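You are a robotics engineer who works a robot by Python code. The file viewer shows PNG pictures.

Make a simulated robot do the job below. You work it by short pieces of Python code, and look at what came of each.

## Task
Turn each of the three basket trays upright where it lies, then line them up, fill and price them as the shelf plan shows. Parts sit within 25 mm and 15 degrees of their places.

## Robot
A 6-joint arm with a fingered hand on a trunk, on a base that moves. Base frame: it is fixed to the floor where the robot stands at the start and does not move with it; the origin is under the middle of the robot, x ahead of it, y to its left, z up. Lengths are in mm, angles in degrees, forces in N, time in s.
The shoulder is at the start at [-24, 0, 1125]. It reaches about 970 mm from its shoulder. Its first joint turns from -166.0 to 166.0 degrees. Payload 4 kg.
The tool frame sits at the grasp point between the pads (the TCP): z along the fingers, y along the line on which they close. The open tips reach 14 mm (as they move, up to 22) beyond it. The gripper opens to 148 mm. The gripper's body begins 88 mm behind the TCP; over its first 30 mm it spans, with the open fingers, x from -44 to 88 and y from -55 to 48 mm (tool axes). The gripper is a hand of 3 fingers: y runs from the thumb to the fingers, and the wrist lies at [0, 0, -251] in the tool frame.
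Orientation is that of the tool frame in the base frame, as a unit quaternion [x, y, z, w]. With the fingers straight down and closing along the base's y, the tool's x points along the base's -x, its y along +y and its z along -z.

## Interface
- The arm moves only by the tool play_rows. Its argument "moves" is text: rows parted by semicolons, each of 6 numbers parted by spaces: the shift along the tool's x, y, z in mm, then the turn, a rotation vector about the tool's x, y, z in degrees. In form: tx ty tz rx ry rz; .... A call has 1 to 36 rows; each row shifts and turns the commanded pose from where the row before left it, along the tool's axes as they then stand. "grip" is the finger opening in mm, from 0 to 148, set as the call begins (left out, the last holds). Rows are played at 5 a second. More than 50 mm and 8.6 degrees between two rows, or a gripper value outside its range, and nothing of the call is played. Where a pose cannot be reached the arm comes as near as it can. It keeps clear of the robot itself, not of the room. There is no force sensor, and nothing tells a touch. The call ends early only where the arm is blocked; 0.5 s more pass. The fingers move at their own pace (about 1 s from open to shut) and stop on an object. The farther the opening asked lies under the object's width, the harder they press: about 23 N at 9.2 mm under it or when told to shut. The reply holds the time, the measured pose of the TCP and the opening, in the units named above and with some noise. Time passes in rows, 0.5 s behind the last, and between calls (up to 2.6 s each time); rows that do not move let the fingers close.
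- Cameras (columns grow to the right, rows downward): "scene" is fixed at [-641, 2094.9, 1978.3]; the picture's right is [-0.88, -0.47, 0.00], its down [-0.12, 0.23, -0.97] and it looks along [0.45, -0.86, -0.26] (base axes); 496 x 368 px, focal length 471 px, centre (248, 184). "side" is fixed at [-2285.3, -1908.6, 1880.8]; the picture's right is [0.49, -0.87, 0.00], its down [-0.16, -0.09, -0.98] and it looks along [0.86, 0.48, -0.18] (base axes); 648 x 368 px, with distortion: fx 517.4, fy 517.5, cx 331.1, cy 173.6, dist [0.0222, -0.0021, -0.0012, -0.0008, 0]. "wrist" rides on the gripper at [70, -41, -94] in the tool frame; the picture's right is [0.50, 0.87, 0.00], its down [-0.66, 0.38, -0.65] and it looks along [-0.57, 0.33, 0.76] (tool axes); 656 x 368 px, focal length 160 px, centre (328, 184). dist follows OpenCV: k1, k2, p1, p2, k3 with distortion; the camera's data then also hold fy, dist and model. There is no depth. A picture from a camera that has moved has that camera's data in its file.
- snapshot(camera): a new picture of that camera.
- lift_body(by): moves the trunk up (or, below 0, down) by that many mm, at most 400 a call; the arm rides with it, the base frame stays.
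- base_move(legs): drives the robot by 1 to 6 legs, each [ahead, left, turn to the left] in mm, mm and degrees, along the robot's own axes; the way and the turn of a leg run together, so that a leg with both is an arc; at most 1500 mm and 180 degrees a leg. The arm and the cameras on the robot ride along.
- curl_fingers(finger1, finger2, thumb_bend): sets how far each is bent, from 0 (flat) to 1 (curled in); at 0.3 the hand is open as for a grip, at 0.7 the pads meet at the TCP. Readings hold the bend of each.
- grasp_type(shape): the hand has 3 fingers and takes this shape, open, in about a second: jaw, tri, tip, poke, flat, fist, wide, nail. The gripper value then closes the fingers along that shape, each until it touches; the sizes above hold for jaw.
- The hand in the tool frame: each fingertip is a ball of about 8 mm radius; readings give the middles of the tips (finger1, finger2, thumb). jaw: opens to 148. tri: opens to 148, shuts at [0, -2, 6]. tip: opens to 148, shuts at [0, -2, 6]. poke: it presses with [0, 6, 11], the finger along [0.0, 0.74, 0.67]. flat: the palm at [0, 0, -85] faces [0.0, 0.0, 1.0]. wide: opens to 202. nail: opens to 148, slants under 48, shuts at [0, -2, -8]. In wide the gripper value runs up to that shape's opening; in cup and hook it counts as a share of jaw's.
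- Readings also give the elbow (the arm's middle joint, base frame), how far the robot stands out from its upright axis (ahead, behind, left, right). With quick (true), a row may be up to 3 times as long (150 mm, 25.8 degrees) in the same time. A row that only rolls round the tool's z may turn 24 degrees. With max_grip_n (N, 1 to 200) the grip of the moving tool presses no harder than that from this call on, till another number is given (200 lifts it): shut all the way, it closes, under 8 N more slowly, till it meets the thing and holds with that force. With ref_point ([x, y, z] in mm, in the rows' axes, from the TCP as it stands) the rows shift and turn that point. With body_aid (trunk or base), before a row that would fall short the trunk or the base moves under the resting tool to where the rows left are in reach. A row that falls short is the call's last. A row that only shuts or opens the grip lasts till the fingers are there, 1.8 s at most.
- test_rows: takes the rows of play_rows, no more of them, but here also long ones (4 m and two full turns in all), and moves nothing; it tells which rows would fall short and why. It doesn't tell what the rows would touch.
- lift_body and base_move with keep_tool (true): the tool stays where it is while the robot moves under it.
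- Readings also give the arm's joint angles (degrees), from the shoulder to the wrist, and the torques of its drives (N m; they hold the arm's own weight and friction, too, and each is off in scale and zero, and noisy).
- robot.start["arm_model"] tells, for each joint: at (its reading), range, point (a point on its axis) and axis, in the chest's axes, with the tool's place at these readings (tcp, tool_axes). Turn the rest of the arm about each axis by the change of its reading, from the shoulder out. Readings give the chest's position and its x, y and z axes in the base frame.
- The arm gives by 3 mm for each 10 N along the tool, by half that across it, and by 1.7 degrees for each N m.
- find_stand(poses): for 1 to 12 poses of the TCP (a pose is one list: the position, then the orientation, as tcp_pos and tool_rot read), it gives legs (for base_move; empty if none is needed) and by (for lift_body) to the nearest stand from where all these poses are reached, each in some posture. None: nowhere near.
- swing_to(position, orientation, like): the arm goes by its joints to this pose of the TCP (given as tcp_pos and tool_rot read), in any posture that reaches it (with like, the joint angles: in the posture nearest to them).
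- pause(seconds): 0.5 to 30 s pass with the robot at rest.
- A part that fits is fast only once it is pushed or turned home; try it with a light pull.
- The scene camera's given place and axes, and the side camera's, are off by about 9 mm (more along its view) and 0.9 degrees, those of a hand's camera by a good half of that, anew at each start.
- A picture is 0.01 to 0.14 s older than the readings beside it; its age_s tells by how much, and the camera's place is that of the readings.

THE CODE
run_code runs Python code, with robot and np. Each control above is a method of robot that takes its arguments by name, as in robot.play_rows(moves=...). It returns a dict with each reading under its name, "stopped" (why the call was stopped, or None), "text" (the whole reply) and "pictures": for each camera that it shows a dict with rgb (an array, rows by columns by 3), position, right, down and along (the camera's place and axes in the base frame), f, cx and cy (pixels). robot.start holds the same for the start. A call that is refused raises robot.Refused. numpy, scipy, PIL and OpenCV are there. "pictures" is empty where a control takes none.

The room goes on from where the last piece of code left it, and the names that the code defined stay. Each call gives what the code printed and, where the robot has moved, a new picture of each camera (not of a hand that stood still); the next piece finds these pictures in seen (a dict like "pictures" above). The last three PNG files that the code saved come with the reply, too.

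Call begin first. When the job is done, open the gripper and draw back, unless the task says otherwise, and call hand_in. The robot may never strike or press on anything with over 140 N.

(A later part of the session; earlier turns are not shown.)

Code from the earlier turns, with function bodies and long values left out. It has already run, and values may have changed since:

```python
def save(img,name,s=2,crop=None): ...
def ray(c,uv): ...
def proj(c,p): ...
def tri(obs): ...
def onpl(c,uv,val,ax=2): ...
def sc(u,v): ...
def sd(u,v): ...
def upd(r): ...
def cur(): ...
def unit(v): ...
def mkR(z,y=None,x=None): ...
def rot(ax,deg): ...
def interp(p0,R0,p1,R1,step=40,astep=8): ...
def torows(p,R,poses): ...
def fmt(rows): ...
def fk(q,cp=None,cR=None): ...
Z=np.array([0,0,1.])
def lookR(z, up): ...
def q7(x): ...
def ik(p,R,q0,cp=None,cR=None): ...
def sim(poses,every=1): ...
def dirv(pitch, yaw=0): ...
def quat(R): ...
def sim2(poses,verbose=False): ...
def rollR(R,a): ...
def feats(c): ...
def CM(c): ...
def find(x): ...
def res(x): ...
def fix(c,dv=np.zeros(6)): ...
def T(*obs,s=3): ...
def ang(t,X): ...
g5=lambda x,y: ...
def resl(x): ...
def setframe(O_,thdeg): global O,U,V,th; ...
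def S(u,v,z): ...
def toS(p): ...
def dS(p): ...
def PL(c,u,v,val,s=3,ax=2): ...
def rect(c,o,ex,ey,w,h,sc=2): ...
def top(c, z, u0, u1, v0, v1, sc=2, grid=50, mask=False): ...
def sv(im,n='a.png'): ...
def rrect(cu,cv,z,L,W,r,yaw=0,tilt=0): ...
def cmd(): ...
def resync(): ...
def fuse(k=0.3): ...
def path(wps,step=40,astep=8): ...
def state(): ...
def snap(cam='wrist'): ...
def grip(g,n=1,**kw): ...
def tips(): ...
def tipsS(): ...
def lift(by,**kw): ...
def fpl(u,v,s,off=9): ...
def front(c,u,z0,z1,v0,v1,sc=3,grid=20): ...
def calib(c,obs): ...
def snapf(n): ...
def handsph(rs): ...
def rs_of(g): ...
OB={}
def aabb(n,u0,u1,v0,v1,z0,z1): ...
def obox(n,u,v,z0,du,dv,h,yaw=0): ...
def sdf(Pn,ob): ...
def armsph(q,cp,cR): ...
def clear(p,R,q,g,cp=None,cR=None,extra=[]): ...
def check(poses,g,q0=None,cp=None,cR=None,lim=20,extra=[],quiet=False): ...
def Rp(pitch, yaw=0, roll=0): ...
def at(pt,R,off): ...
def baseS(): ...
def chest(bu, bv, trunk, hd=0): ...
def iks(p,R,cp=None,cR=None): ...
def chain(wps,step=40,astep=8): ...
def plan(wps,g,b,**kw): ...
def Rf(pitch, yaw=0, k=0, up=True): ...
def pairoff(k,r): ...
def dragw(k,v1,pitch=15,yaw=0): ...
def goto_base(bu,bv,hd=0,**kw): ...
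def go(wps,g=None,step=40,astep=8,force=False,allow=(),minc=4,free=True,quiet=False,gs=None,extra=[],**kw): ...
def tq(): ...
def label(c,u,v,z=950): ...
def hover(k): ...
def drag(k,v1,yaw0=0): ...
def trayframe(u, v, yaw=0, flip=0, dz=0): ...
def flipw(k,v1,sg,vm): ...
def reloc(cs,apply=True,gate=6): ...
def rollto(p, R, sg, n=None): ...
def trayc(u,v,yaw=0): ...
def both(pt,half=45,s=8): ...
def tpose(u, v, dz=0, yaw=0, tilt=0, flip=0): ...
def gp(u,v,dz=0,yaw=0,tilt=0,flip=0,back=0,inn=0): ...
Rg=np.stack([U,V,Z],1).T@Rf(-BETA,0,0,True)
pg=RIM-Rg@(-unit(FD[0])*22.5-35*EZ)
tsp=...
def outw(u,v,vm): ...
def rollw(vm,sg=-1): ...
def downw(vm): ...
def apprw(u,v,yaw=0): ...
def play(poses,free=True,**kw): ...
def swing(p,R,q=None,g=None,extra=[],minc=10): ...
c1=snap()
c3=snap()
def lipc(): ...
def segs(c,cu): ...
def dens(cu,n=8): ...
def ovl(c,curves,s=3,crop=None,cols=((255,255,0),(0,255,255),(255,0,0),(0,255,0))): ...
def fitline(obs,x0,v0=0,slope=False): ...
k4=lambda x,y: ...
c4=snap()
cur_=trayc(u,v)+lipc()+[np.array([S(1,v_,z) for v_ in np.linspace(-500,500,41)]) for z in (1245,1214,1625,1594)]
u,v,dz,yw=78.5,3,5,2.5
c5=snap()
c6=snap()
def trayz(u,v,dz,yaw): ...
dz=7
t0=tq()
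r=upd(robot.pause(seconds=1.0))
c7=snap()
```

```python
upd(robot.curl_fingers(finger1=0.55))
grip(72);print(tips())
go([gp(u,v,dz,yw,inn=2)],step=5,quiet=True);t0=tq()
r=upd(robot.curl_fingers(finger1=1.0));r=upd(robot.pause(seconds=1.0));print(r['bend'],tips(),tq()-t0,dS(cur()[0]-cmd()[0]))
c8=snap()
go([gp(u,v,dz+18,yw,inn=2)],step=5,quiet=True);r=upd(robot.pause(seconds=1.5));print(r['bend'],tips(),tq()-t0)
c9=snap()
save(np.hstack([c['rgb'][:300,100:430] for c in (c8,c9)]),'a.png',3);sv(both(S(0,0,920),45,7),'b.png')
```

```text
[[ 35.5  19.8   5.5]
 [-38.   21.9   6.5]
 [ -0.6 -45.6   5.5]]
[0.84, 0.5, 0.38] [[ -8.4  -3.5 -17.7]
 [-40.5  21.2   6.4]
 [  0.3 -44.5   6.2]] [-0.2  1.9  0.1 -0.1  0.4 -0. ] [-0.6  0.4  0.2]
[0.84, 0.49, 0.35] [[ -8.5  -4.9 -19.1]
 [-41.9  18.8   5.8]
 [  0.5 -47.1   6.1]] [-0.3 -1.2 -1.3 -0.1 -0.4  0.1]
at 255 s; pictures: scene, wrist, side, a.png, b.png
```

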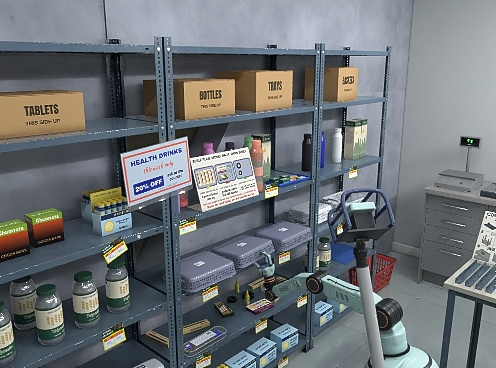

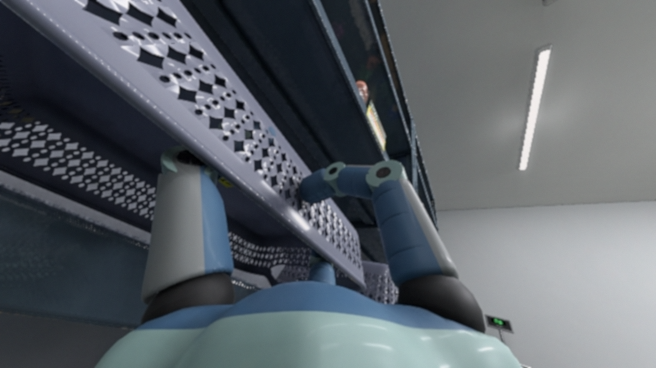

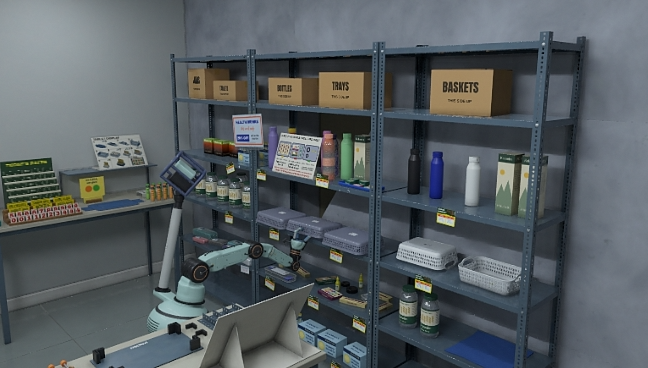

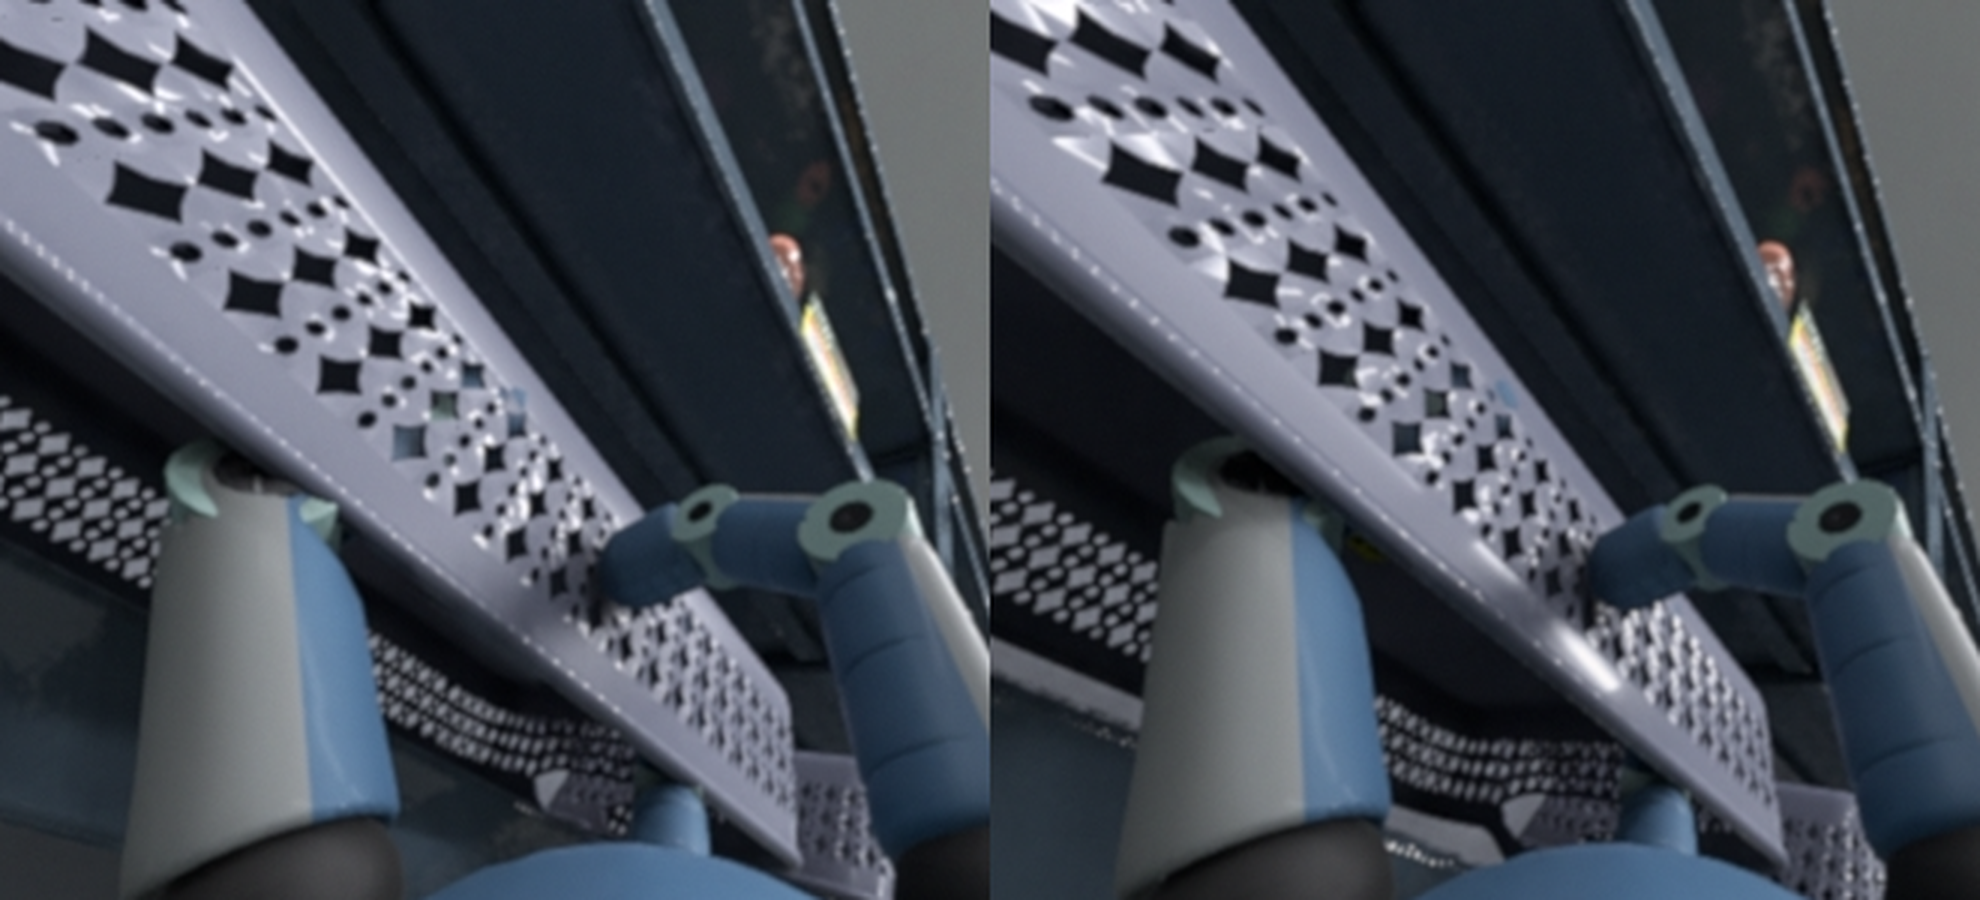

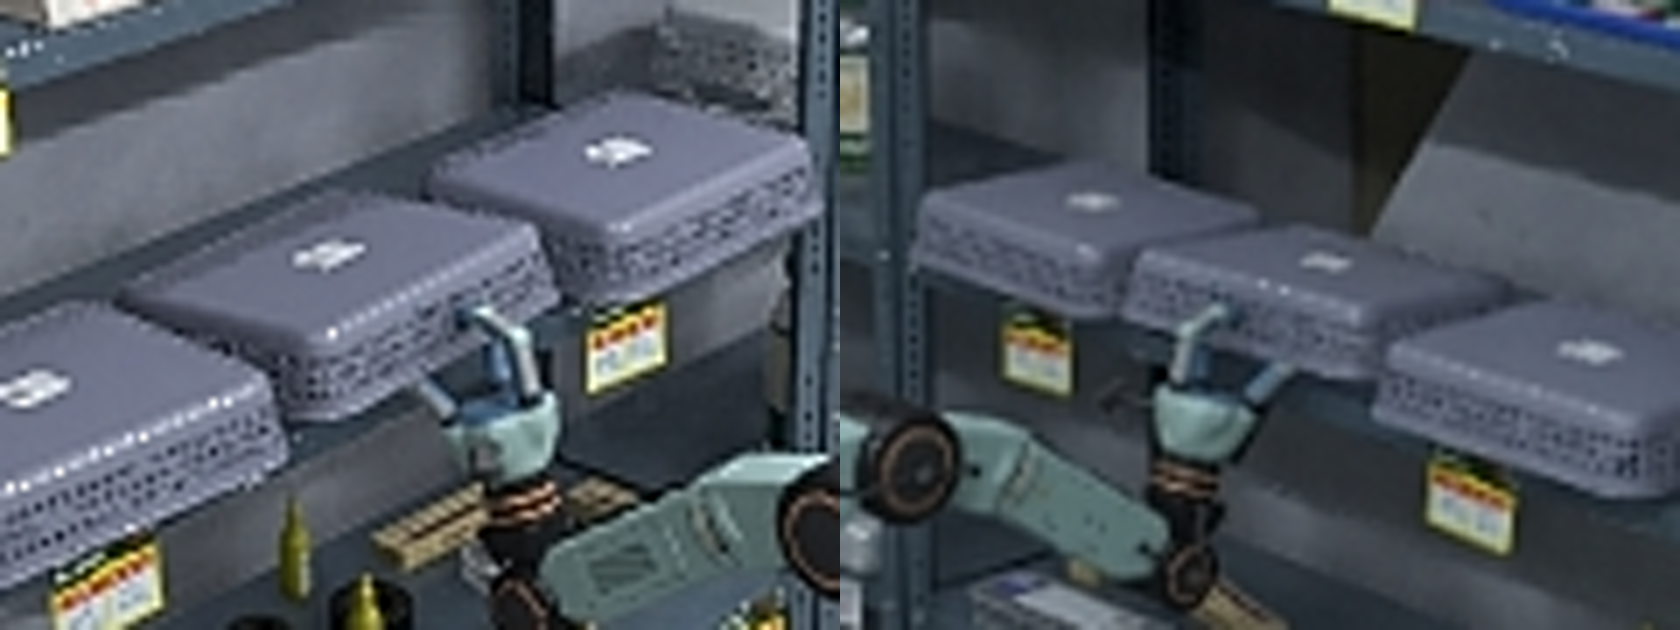

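```python
go([gp(u,v,dz+70,0,inn=2)],step=10,quiet=True,extra=tsp,allow=('bT',));r=upd(robot.pause(seconds=2));print(r['bend'],tips(),tq()-t0)
c10=snap()
save(np.hstack([c['rgb'][:300,100:430] for c in (c9,c10)]),'a.png',2);sv(both(S(0,0,950),45,7),'b.png')
```

```text
[0.84, 0.49, 0.35] [[ -8.5  -4.  -18.4]
 [-43.3  18.9   5.9]
 [  0.5 -47.1   6.1]] [-0.  -0.9 -1.4 -0.  -0.3  0. ]
at 258 s; pictures: scene, wrist, side, a.png, b.png
```

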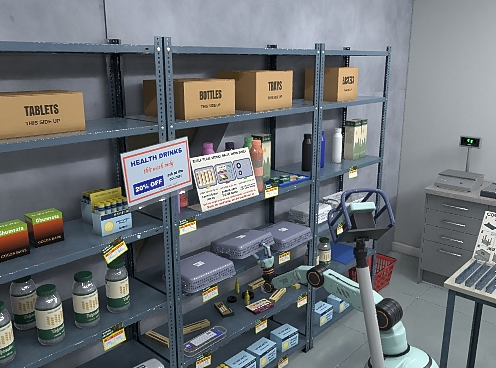

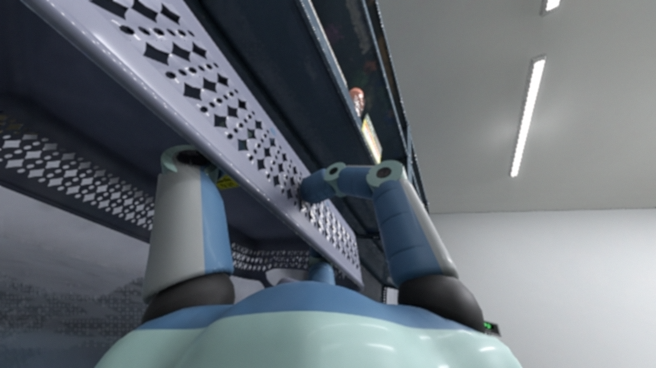

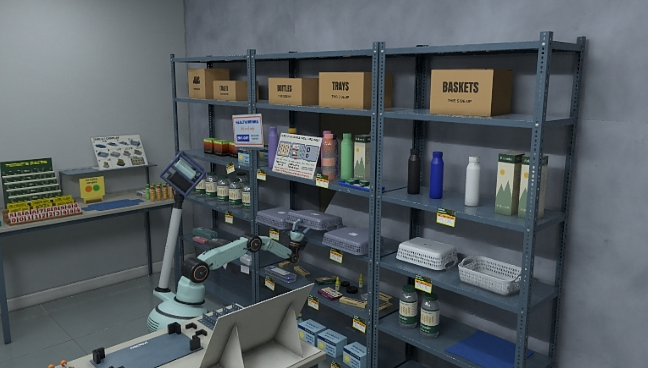

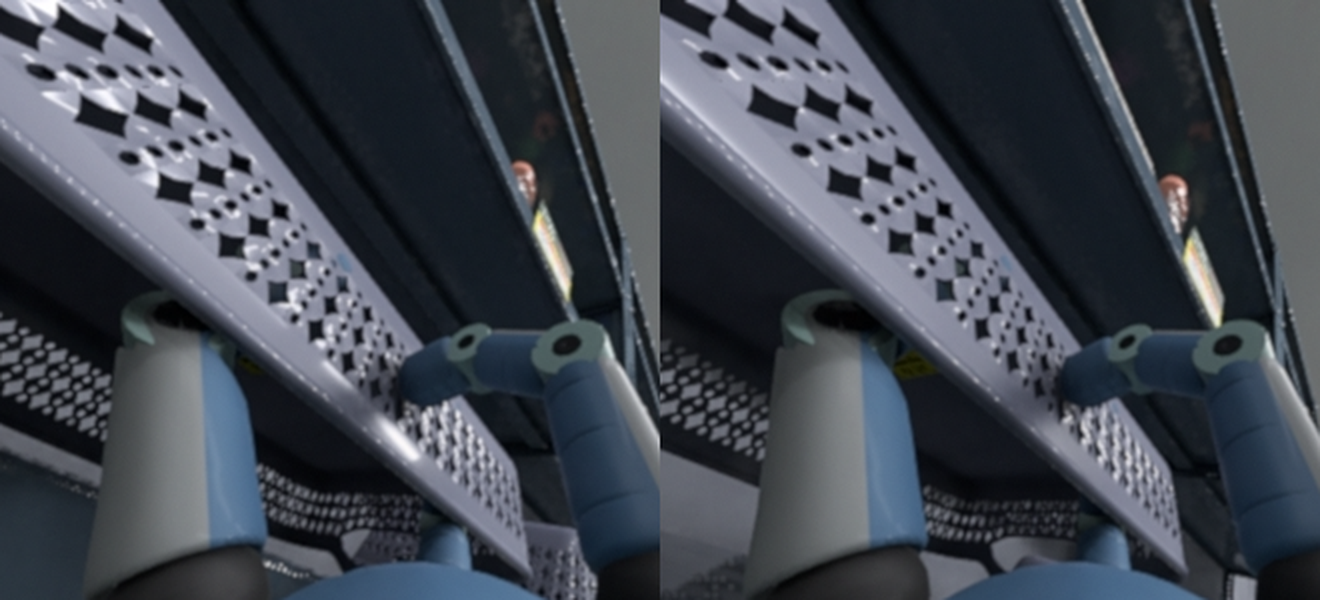

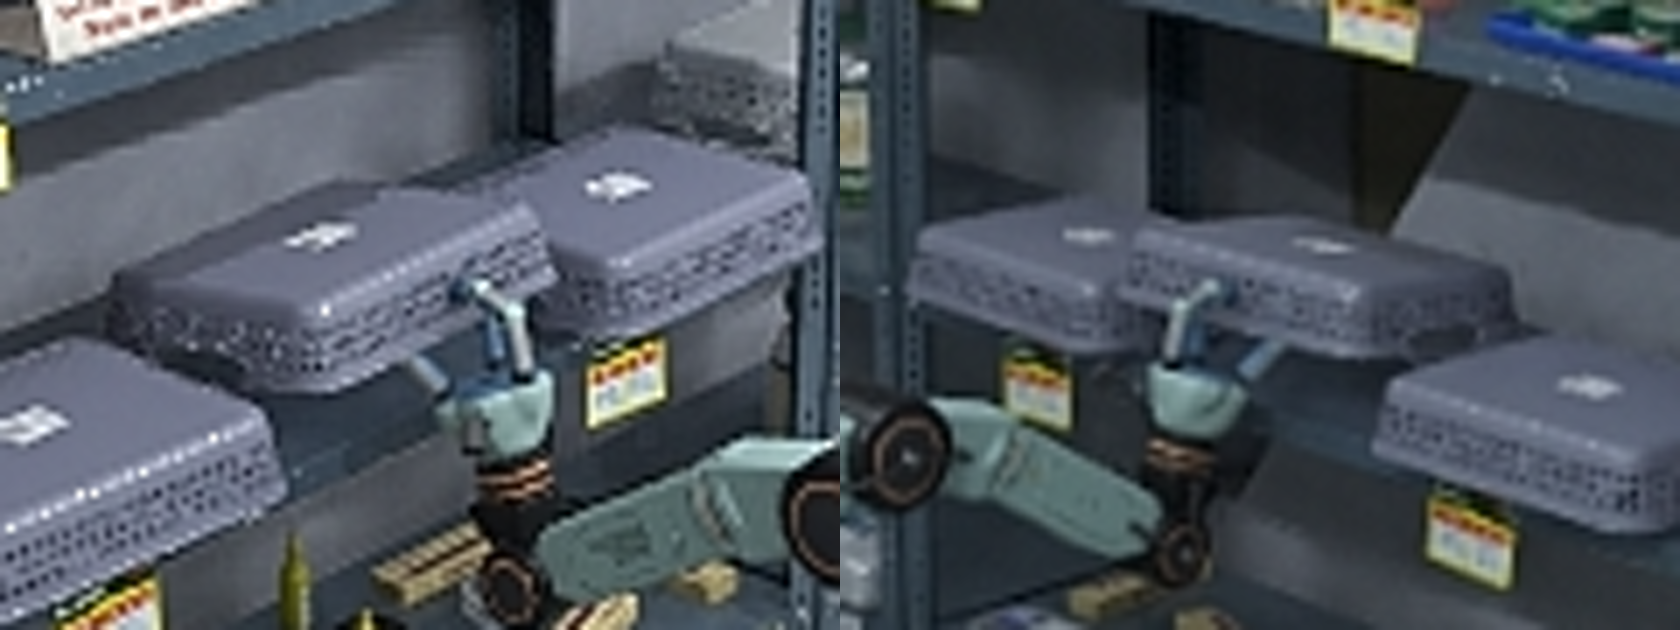

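```python
def outw(u,v,vm):
    return [gp(u-15,v,130,0,20),gp(u-45,v,190,0,40),gp(u-100,v,230,0,60),gp(u-160,v,232,0,70),(S(-260,vm,1080),Rf(0,0,0,True))]
go(outw(u,v,v),step=20,astep=4,extra=tsp,gs=(0,45,45));print(tips());ca=snap()
go(rollw(v)[:2],astep=5,extra=tsp,gs=(0,45,45));r=upd(robot.pause(seconds=1));print(tips());cb=snap()
save(np.hstack([c['rgb'][:300,100:430] for c in (ca,cb)]),'a.png',2)
```

```text
chk n=25 err 0.0 dq 7 q4 51..129 q5 -0..2 q6 -104..-18 q7 59..60 {'tray1': '15 held@1'}
[[ -8.5  -5.4 -19.9]
 [-42.5  20.6   6.3]
 [  0.  -46.8   5.8]]
chk n=18 err 0.0 dq 5 q4 129..129 q5 1..1 q6 -33..-31 q7 -31..59 {}
[[ -8.5  -5.4 -19.9]
 [-43.5  19.2   6.2]
 [  0.  -46.8   5.8]]
at 269 s; pictures: scene, wrist, side, a.png
```

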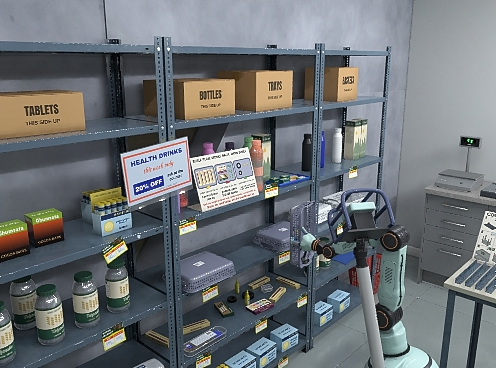

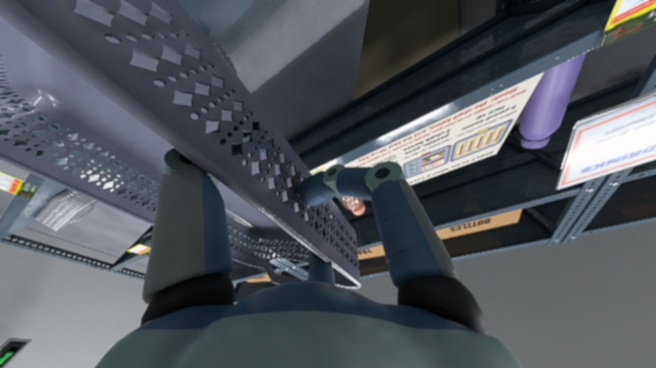

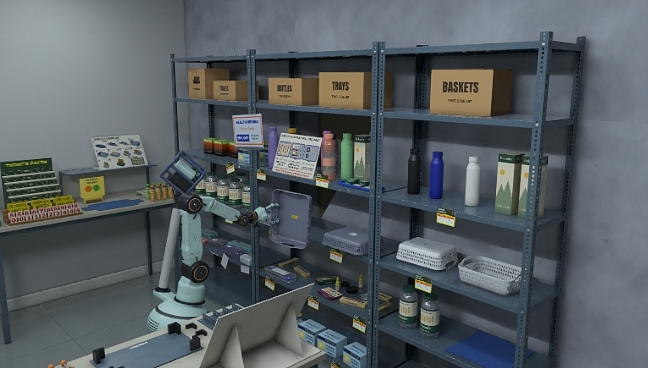

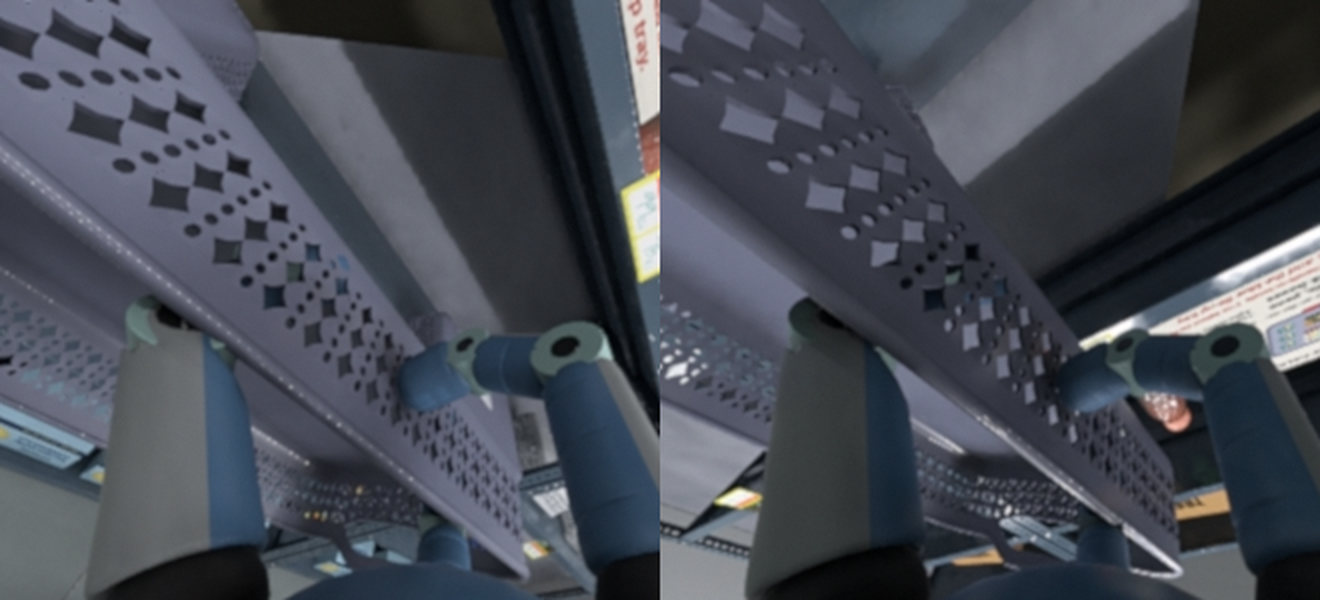

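```python
GS=(0,45,45)
go(rollw(v)[2:],astep=6,extra=tsp,gs=GS)
go([(S(-270,v,1065),Rf(11,0,0,False))],astep=4,extra=tsp,gs=GS);print(tips())
swing(S(-285,v,1045),Rf(30,0,0,False),extra=tsp);print(tips())
go([(S(-300,v,980),Rf(66,0,0,False))],astep=4,extra=tsp,gs=GS);r=upd(robot.pause(seconds=1));print(tips())
cb=snap();state()
p,R=cur();cv_=[p+(Rg.T@(np.array([[a,b,z] for a,b,_ in toS(rrect(0,0,0,L,W,r_))])-pg).T).T@R.T for z,L,W,r_ in ((-24,332,257,40),(43,273,200,15))]
sv(ovl(cb,cv_,2))
def both(pt,half=45,s=7,curves=[]):
    out=[]
    for n in ('scene','side'):
        c=snapf(n);x,y=proj(c,pt)[0].astype(int);x=int(np.clip(x,half*4//3,c['rgb'].shape[1]-half*4//3));y=int(np.clip(y,half,368-half))
        out.append(ovl(c,curves,s,(x-half*4//3,y-half,x+half*4//3,y+half)))
    return np.hstack(out)
sv(both(S(-180,0,980),50,7,cv_),'b.png')
```

```text
chk n=16 err 0.0 dq 6 q4 129..129 q5 1..1 q6 -31..-31 q7 -121..-31 {}
chk n=3 err 0.0 dq 6 q4 126..129 q5 1..2 q6 -31..-14 q7 -122..-121 {}
[[ -9.1  -4.  -19.9]
 [-41.9  19.7   6.4]
 [  0.5 -46.4   6.5]]
swing to [  -0.1  -24.5  116.    -2.1   14.5 -117.7] clear (np.float64(85.72898383159216), 'tagUR', 'held')
t 274.3 tcpS [-284.1    3.9 1045.5] z [0.87, 0.01, -0.5] y [-0.25, 0.87, -0.43] gap 34.4 q [   0.1  -24.5  116.1   -0.5   14.6 -119.2] trunk -2.0
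[[ -9.1  -4.  -19.9]
 [-41.9  19.7   6.4]
 [  0.5 -46.4   6.5]]
chk n=9 err 0.0 dq 5 q4 94..116 q5 -1..-0 q6 15..58 q7 -120..-119 {}
[[ -9.1  -4.  -19.9]
 [-41.9  19.7   6.4]
 [  0.5 -46.4   6.5]]
t 277.6 tcpS [-300.     2.9  979.3] z [0.41, -0.0, -0.91] y [-0.46, 0.87, -0.21] gap 34.3 q [   0.   -10.2   94.8   -0.3   57.2 -119.5] trunk -2.0
at 278 s; pictures: scene, wrist, side, a.png, b.png
```

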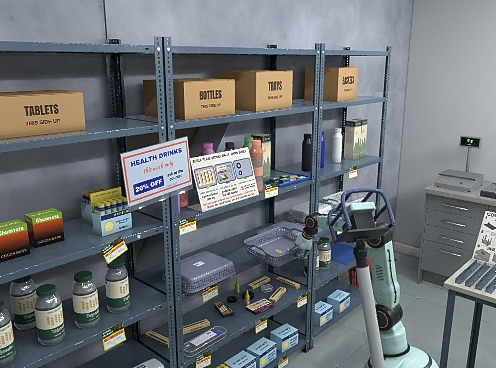

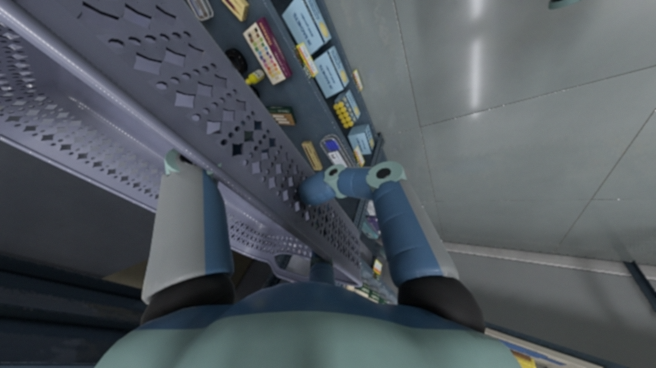

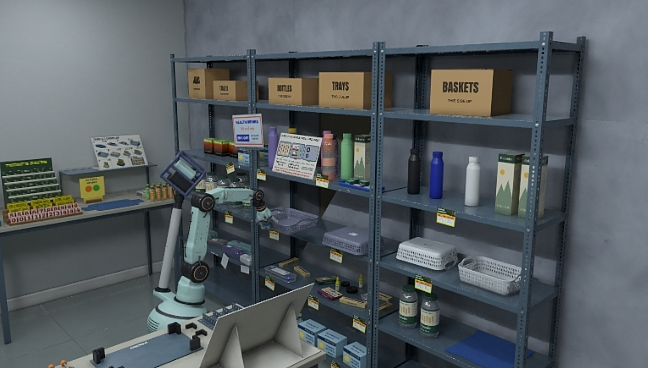

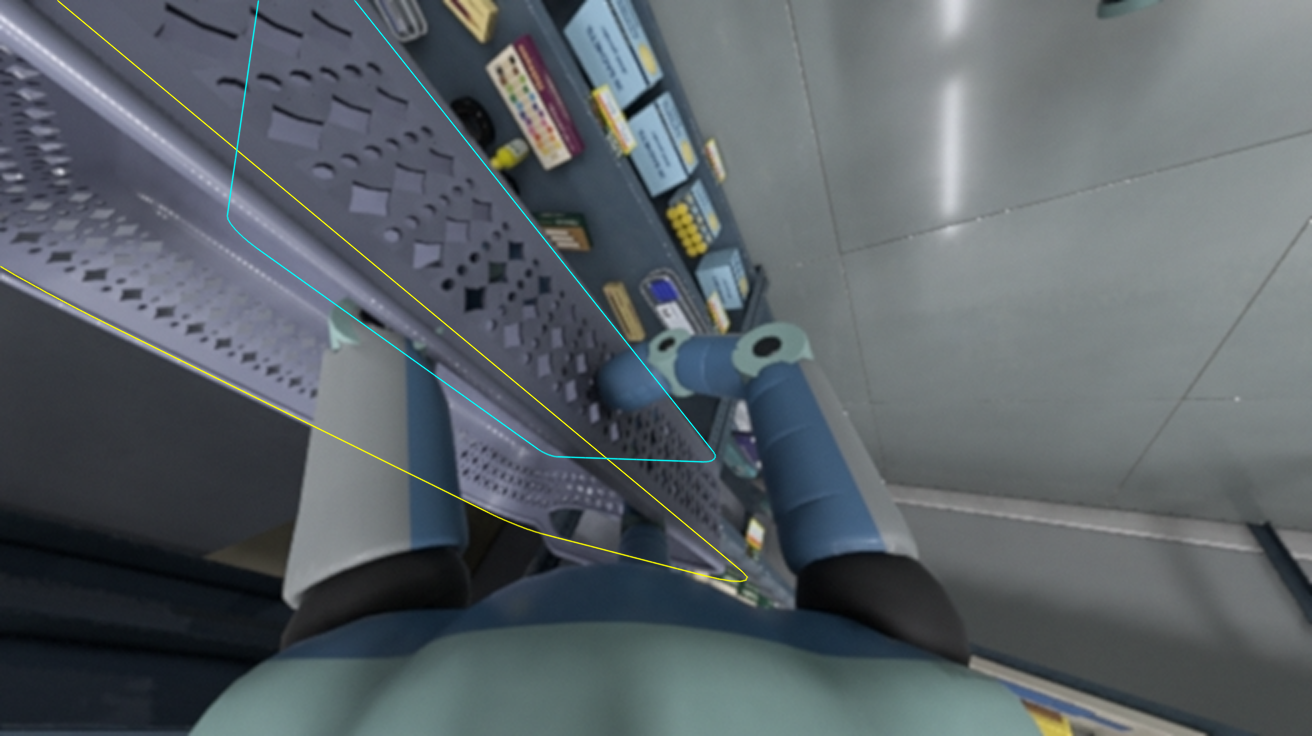

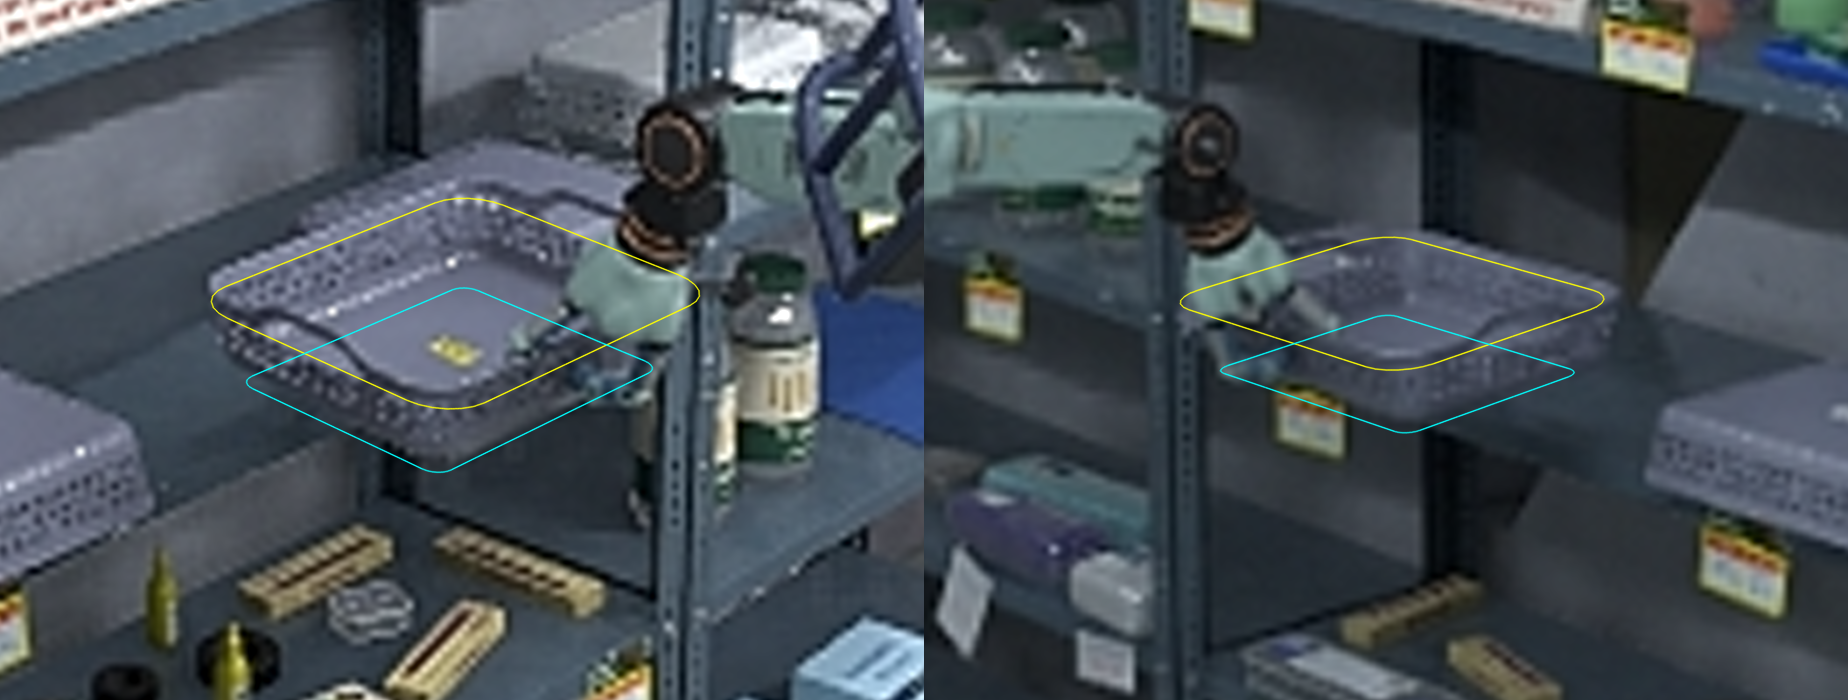

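```python
goto_base(-625,3)
def place_tray(u,v,z0=22):
    go([gp(u-60,v,z0+12,0,0,180),gp(u,v,z0,0,0,180)],step=25,astep=4,extra=tsp,gs=GS);robot.pause(seconds=.5)
    t0=tq()
    for dz in (10,6,3,0,-3,-6,-9,-12):
        go([gp(u,v,dz,0,0,180)],step=6,extra=tsp,gs=GS,allow=('bT',),quiet=True,free=False)
        d=tq()-t0;print(dz,d,dS(cur()[0]-cmd()[0]))
        if d[1]>4.5: break
    return dz
dzp=place_tray(155,3)
cb=snap();sv(both(S(100,0,920),50,7,[rrect(158,3,932,332,257,40)]),'b.png')
```

```text
base [-616.8    3.4   -0.1]
chk n=7 err 0.0 dq 5 q4 67..95 q5 -0..-0 q6 57..62 q7 -120..-119 {'tray1': '17 held@6'}
10 [-0.1 -0.6  0.1 -0.   0.1 -0. ] [ 1.9 -0.8  0.1]
6 [ 0.3 -0.8  0.2  0.1 -0.  -0.1] [ 0.5  0.2 -1.3]
3 [ 0.1 -0.2 -0.2  0.   0.  -0.1] [ 0.7  0.7 -0.4]
0 [-0.1 -0.7  0.3  0.1  0.  -0.1] [ 1.5  0.3 -0.2]
-3 [-0.  -0.6  0.3  0.1  0.1 -0.1] [3.2 0.3 2.5]
-6 [ 0.5  0.1  0.6 -0.   0.3 -0.1] [ 0.5 -0.2  1.1]
-9 [-0.2  0.9  0.7 -0.3  0.5 -0.1] [ 0.8 -1.   1.7]
-12 [ 0.2  4.1  2.9 -0.1  0.8 -0.2] [ 0.1 -0.1  2.9]
at 286 s; pictures: scene, wrist, side, b.png
```

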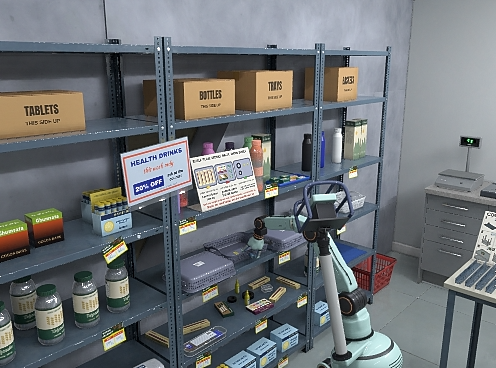

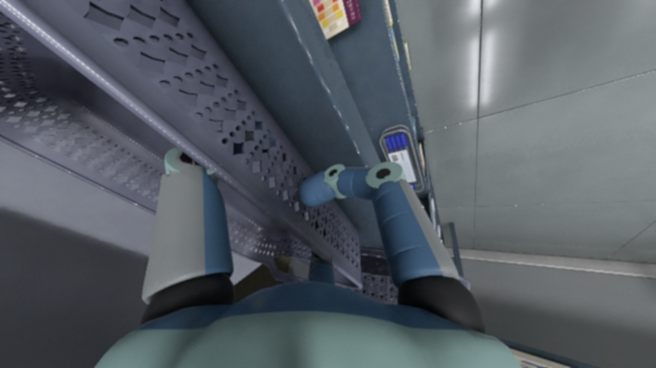

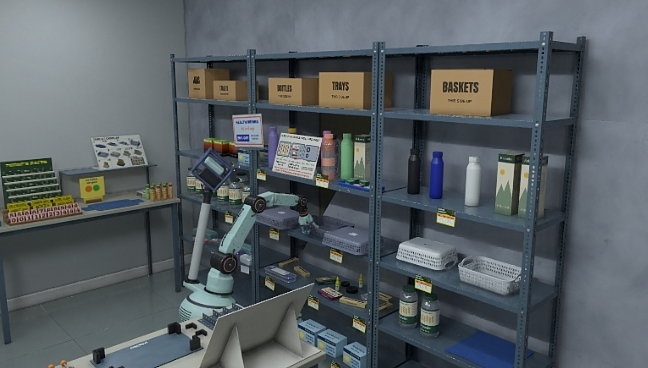

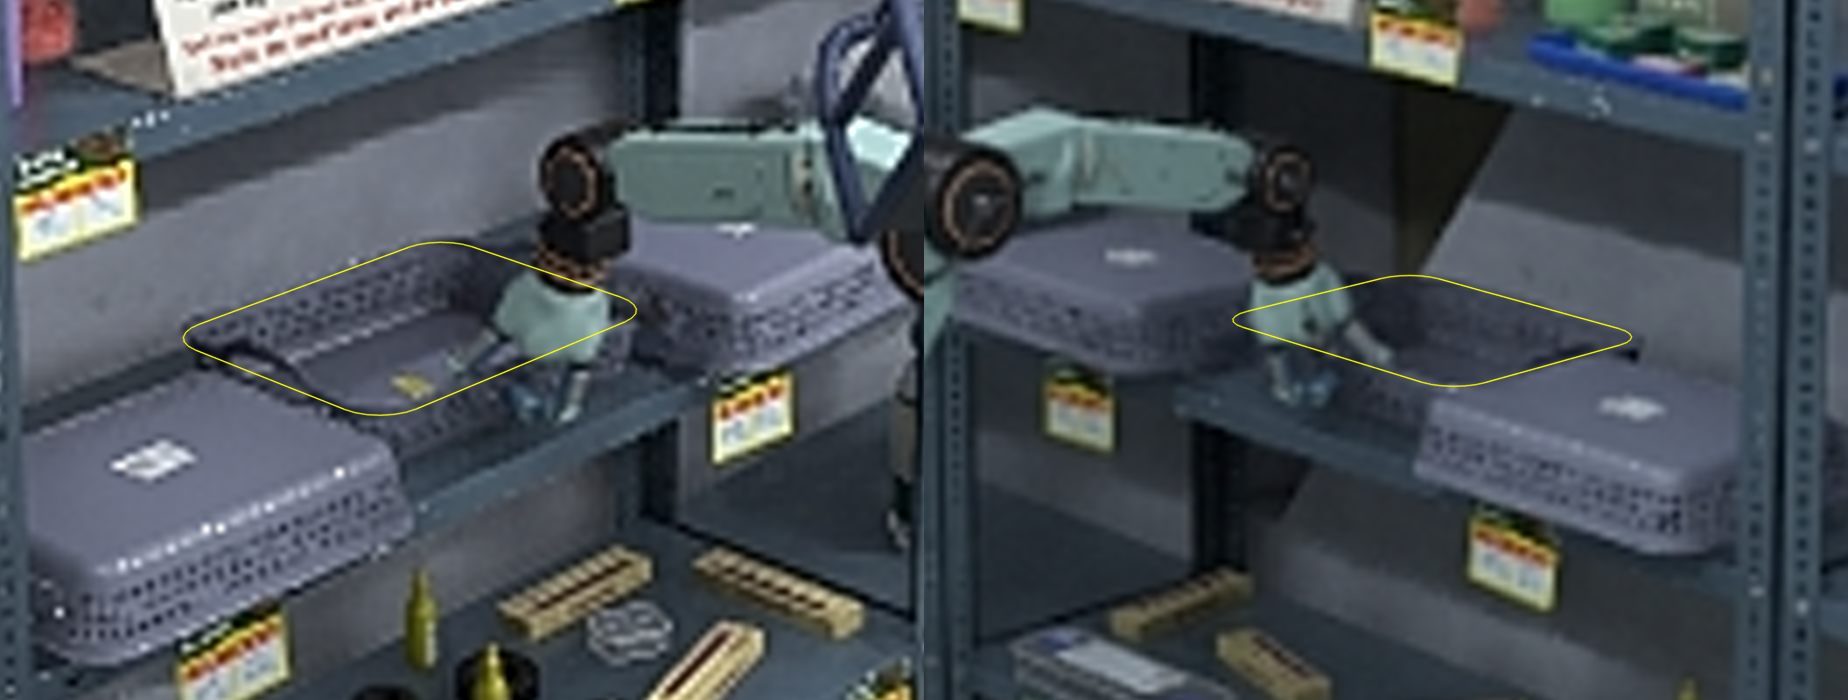

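```python
def release_tray(u,v,dz):
    upd(robot.curl_fingers(finger1=0.5))
    go([gp(u,v,dz,0,0,180,inn=5),gp(u,v,dz,0,0,180,inn=5,back=62),gp(u-80,v,dz+25,0,0,180,inn=5,back=62)],step=15)
release_tray(155,3,-11)
go([(S(-40,3,1010),Rf(50,0,0,False))],g=148)
go(rollto(S(-20,3,1030),lookR(dirv(40,0),Z),1));robot.pause(seconds=.5);c1=snap();state()
sv(top(c1,932,-100,350,-280,280,3,25))
```

```text
chk n=12 err 0.0 dq 3 q4 64..81 q5 -0..0 q6 58..66 q7 -120..-120 {'bT': '-5 tip1@0'}
Traceback (most recent call last):
  File "code69", line 5, in <module>
    release_tray(155,3,-11)
    ~~~~~~~~~~~~^^^^^^^^^^^
  File "code69", line 4, in release_tray
    go([gp(u,v,dz,0,0,180,inn=5),gp(u,v,dz,0,0,180,inn=5,back=62),gp(u-80,v,dz+25,0,0,180,inn=5,back=62)],step=15)
    ~~^^^^^^^^^^^^^^^^^^^^^^^^^^^^^^^^^^^^^^^^^^^^^^^^^^^^^^^^^^^^^^^^^^^^^^^^^^^^^^^^^^^^^^^^^^^^^^^^^^^^^^^^^^^^
  File "code32", line 13, in go
    if (not ok or bad) and not force: raise RuntimeError('path refused %s'%bad)
                                      ^^^^^^^^^^^^^^^^^^^^^^^^^^^^^^^^^^^^^^^^^
RuntimeError: path refused {'bT': (np.float64(-5.020576787374466), 'tip1', 0)}
at 288 s; pictures: scene, wrist, side
```

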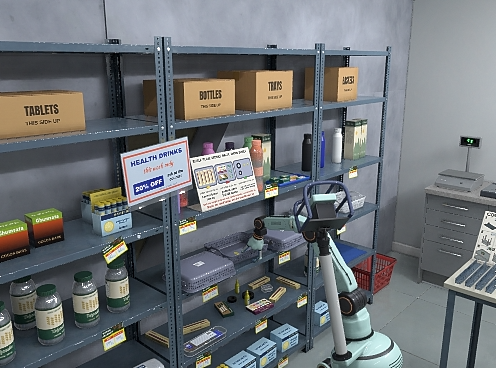

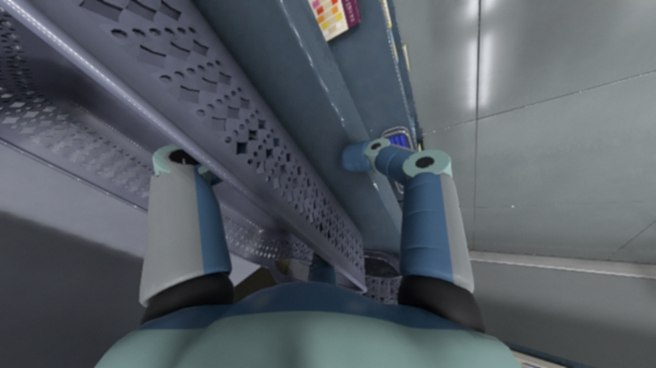

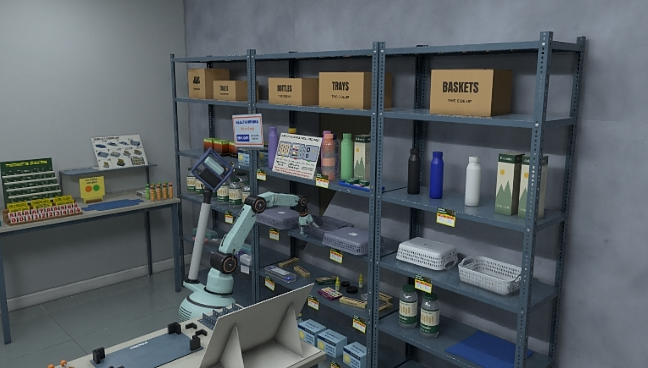

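```python
print(tq()-t0,tips())
def release_tray(u,v,dz):
    upd(robot.curl_fingers(finger1=0.69))
    go([gp(u,v,dz+3,0,0,180,inn=4),gp(u,v,dz,0,0,180,inn=5,back=66),gp(u-80,v,dz+25,0,0,180,inn=5,back=66)],step=15,allow=('bT',))
go([gp(155,3,-5,0,0,180,inn=3)],allow=('bT',),quiet=True)
release_tray(155,3,-8)
go([(S(-40,3,1010),Rf(50,0,0,False))],g=148)
go(rollto(S(-20,3,1030),lookR(dirv(40,0),Z),1));robot.pause(seconds=.5);c1=snap();state()
sv(top(c1,932,-100,350,-280,280,3,25))
```

```text
[-0.4 11.5  0.8 -0.2  0.9 -0. ] [[ 18.4  12.8   0.1]
 [-38.5  21.8   5.8]
 [  0.5 -43.7   5.8]]
chk n=12 err 0.0 dq 3 q4 63..80 q5 -0..0 q6 59..68 q7 -120..-120 {'bT': '-1 tip1@0'}
chk n=3 err 0.0 dq 8 q4 80..93 q5 -1..-0 q6 41..65 q7 -120..-119 {}
chk n=35 err 0.0 dq 7 q4 92..96 q5 -1..-0 q6 29..41 q7 -120..121 {}
t 300.9 tcpS [ -20.8    2.6 1031.2] z [0.77, -0.0, -0.64] y [-0.33, -0.86, -0.39] gap 147.7 q [ -0.4  -9.   96.1  -0.8  28.7 121.4] trunk -2.0
at 301 s; pictures: scene, wrist, side, a.png
```

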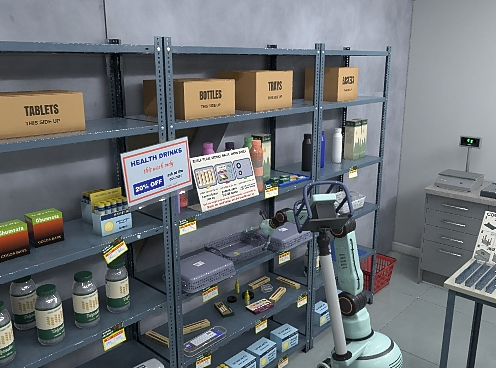

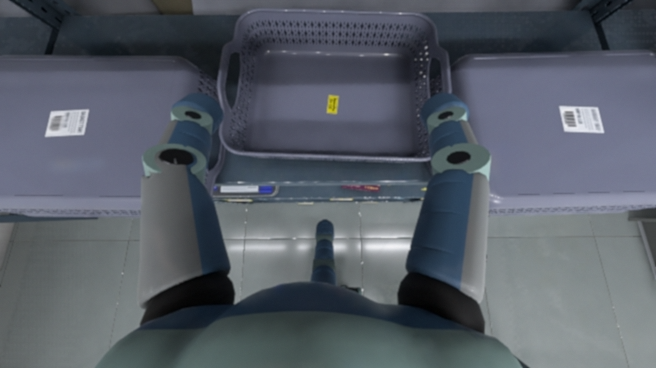

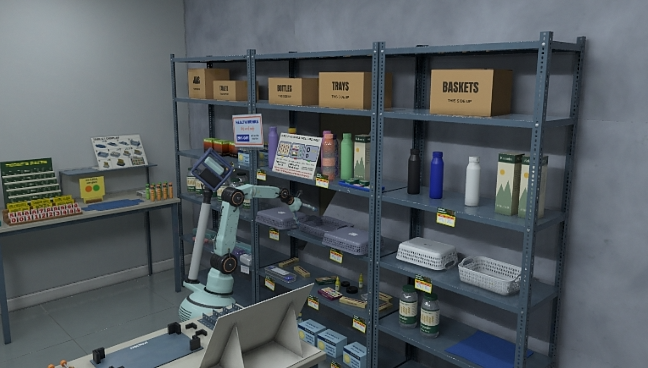

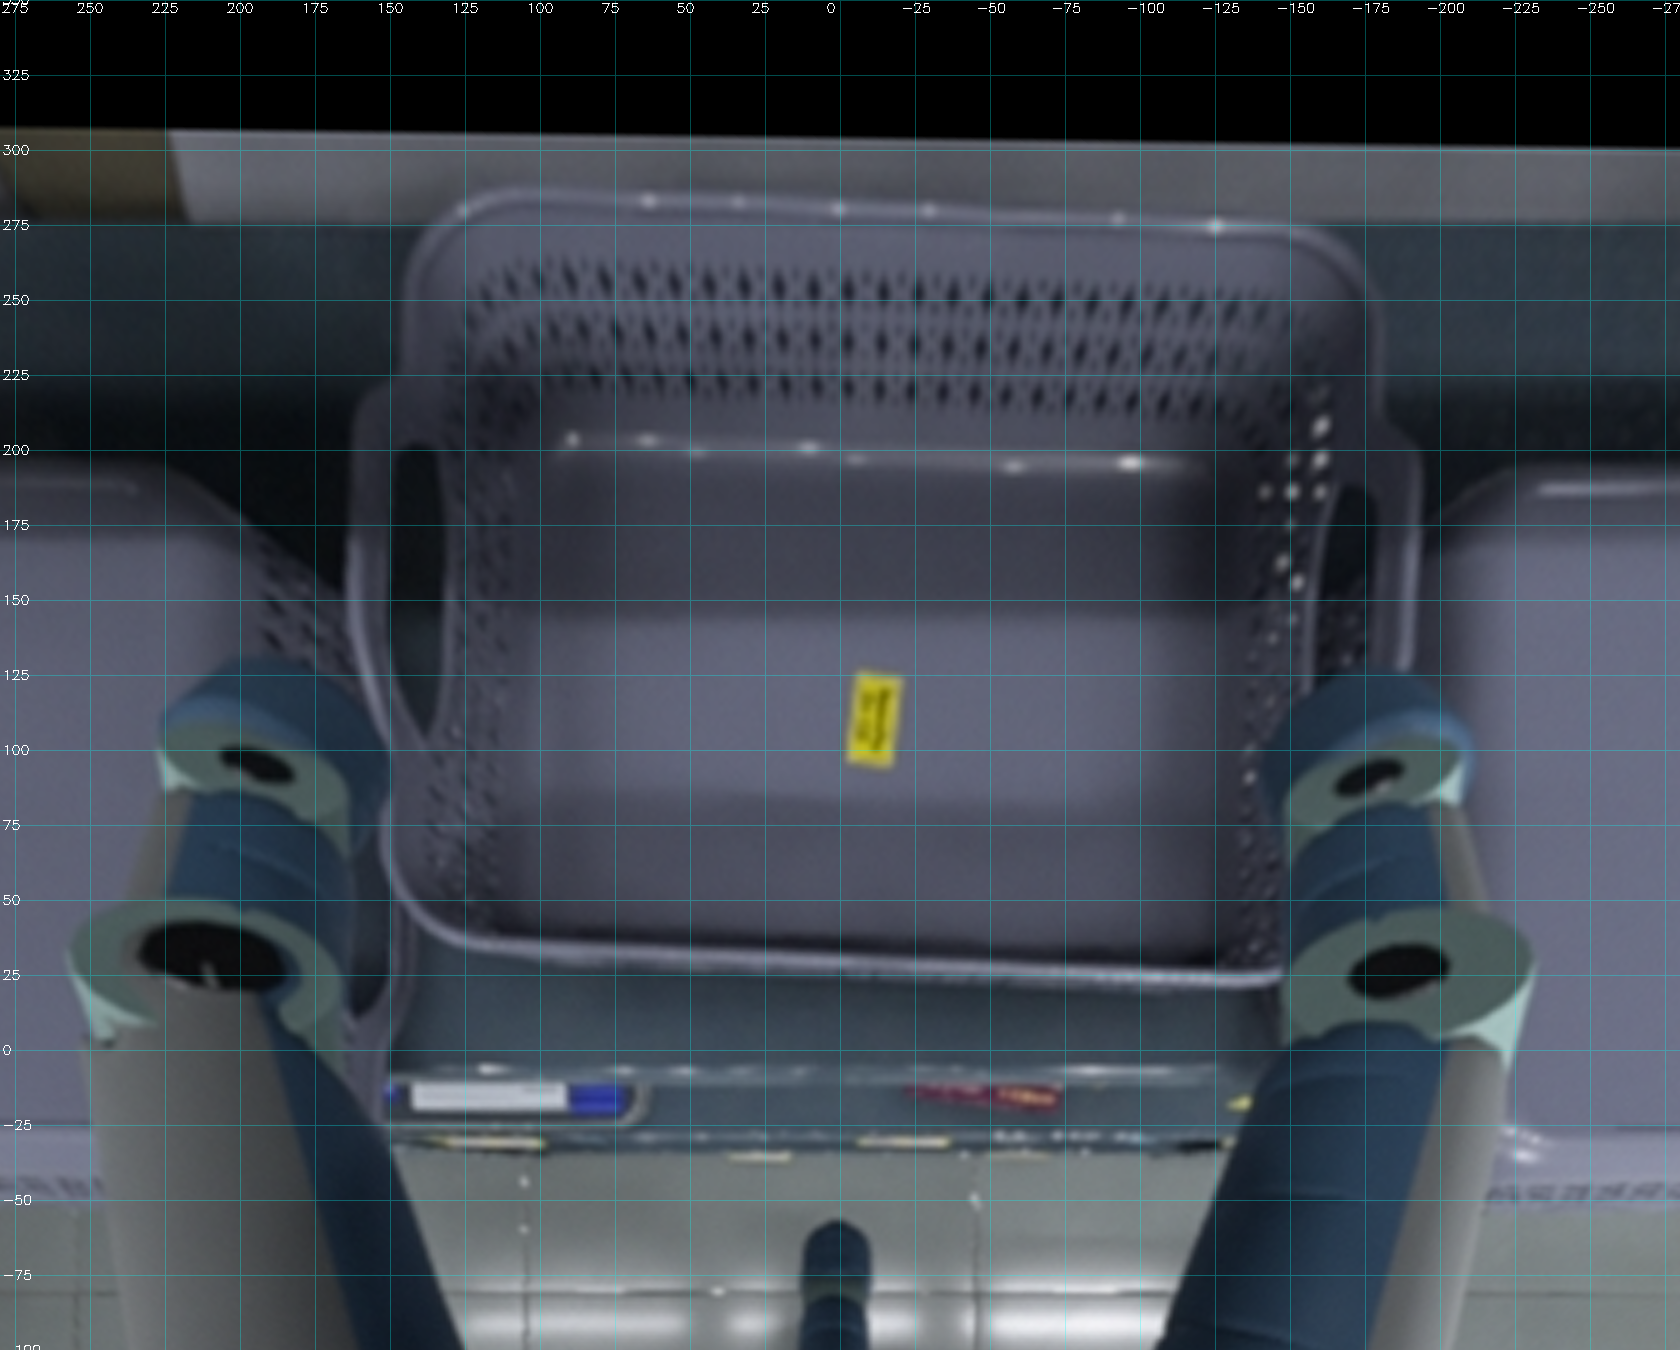

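```python
sv(top(c1,951,-50,200,-600,600,1,50))
def nudge(a,b,dz=-5):
    # a,b = (u,v,yaw) of the upright tray; clamp its front wall from above and slide it
    u,v,yw=a;u-=1
    go([gp(u-40,v,dz+20,yw,0,180,inn=5,back=70),gp(u,v,dz,yw,0,180,inn=5,back=66)],g=72)
    upd(robot.curl_fingers(finger1=0.66))
    go([gp(u,v,dz,yw,0,180,inn=5),gp(u,v,dz,yw,0,180,inn=2)],step=15,allow=('bT',),quiet=True)
    r=upd(robot.curl_fingers(finger1=1.0));r=upd(robot.pause(seconds=0.5));print(r['bend'],tips()[0])
    u,v,yw=b;u-=1
    go([gp(u,v,dz+1,yw,0,180,inn=2)],step=4,astep=1,allow=('bT',),quiet=True,free=False,gs=GS)
    release_tray(u,v,dz)
go(rollto(S(-40,-15,1010),Rf(55,0,0,False),-1),g=72)
nudge((155,-15,-2.5),(158,0,0))
go([(S(-20,0,1030),Rf(45,0,0,False))],g=148);robot.pause(seconds=.5);c2=snap()
sv(top(c2,932,-50,320,-220,220,2,25),'b.png')
```

```text
chk n=35 err 0.0 dq 8 q4 87..96 q5 -1..3 q6 29..49 q7 -123..121 {}
chk n=4 err 0.0 dq 10 q4 63..87 q5 -1..3 q6 49..68 q7 -124..-118 {}
[0.81, 0.5, 0.5] [-8.4 -4.6 -9.5]
chk n=12 err 0.0 dq 3 q4 62..79 q5 -0..-0 q6 59..68 q7 -120..-120 {'bT': '8 tip1@0'}
chk n=4 err 0.0 dq 7 q4 79..91 q5 -0..0 q6 37..65 q7 -120..-120 {}
at 321 s; pictures: scene, wrist, side, a.png, b.png
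```

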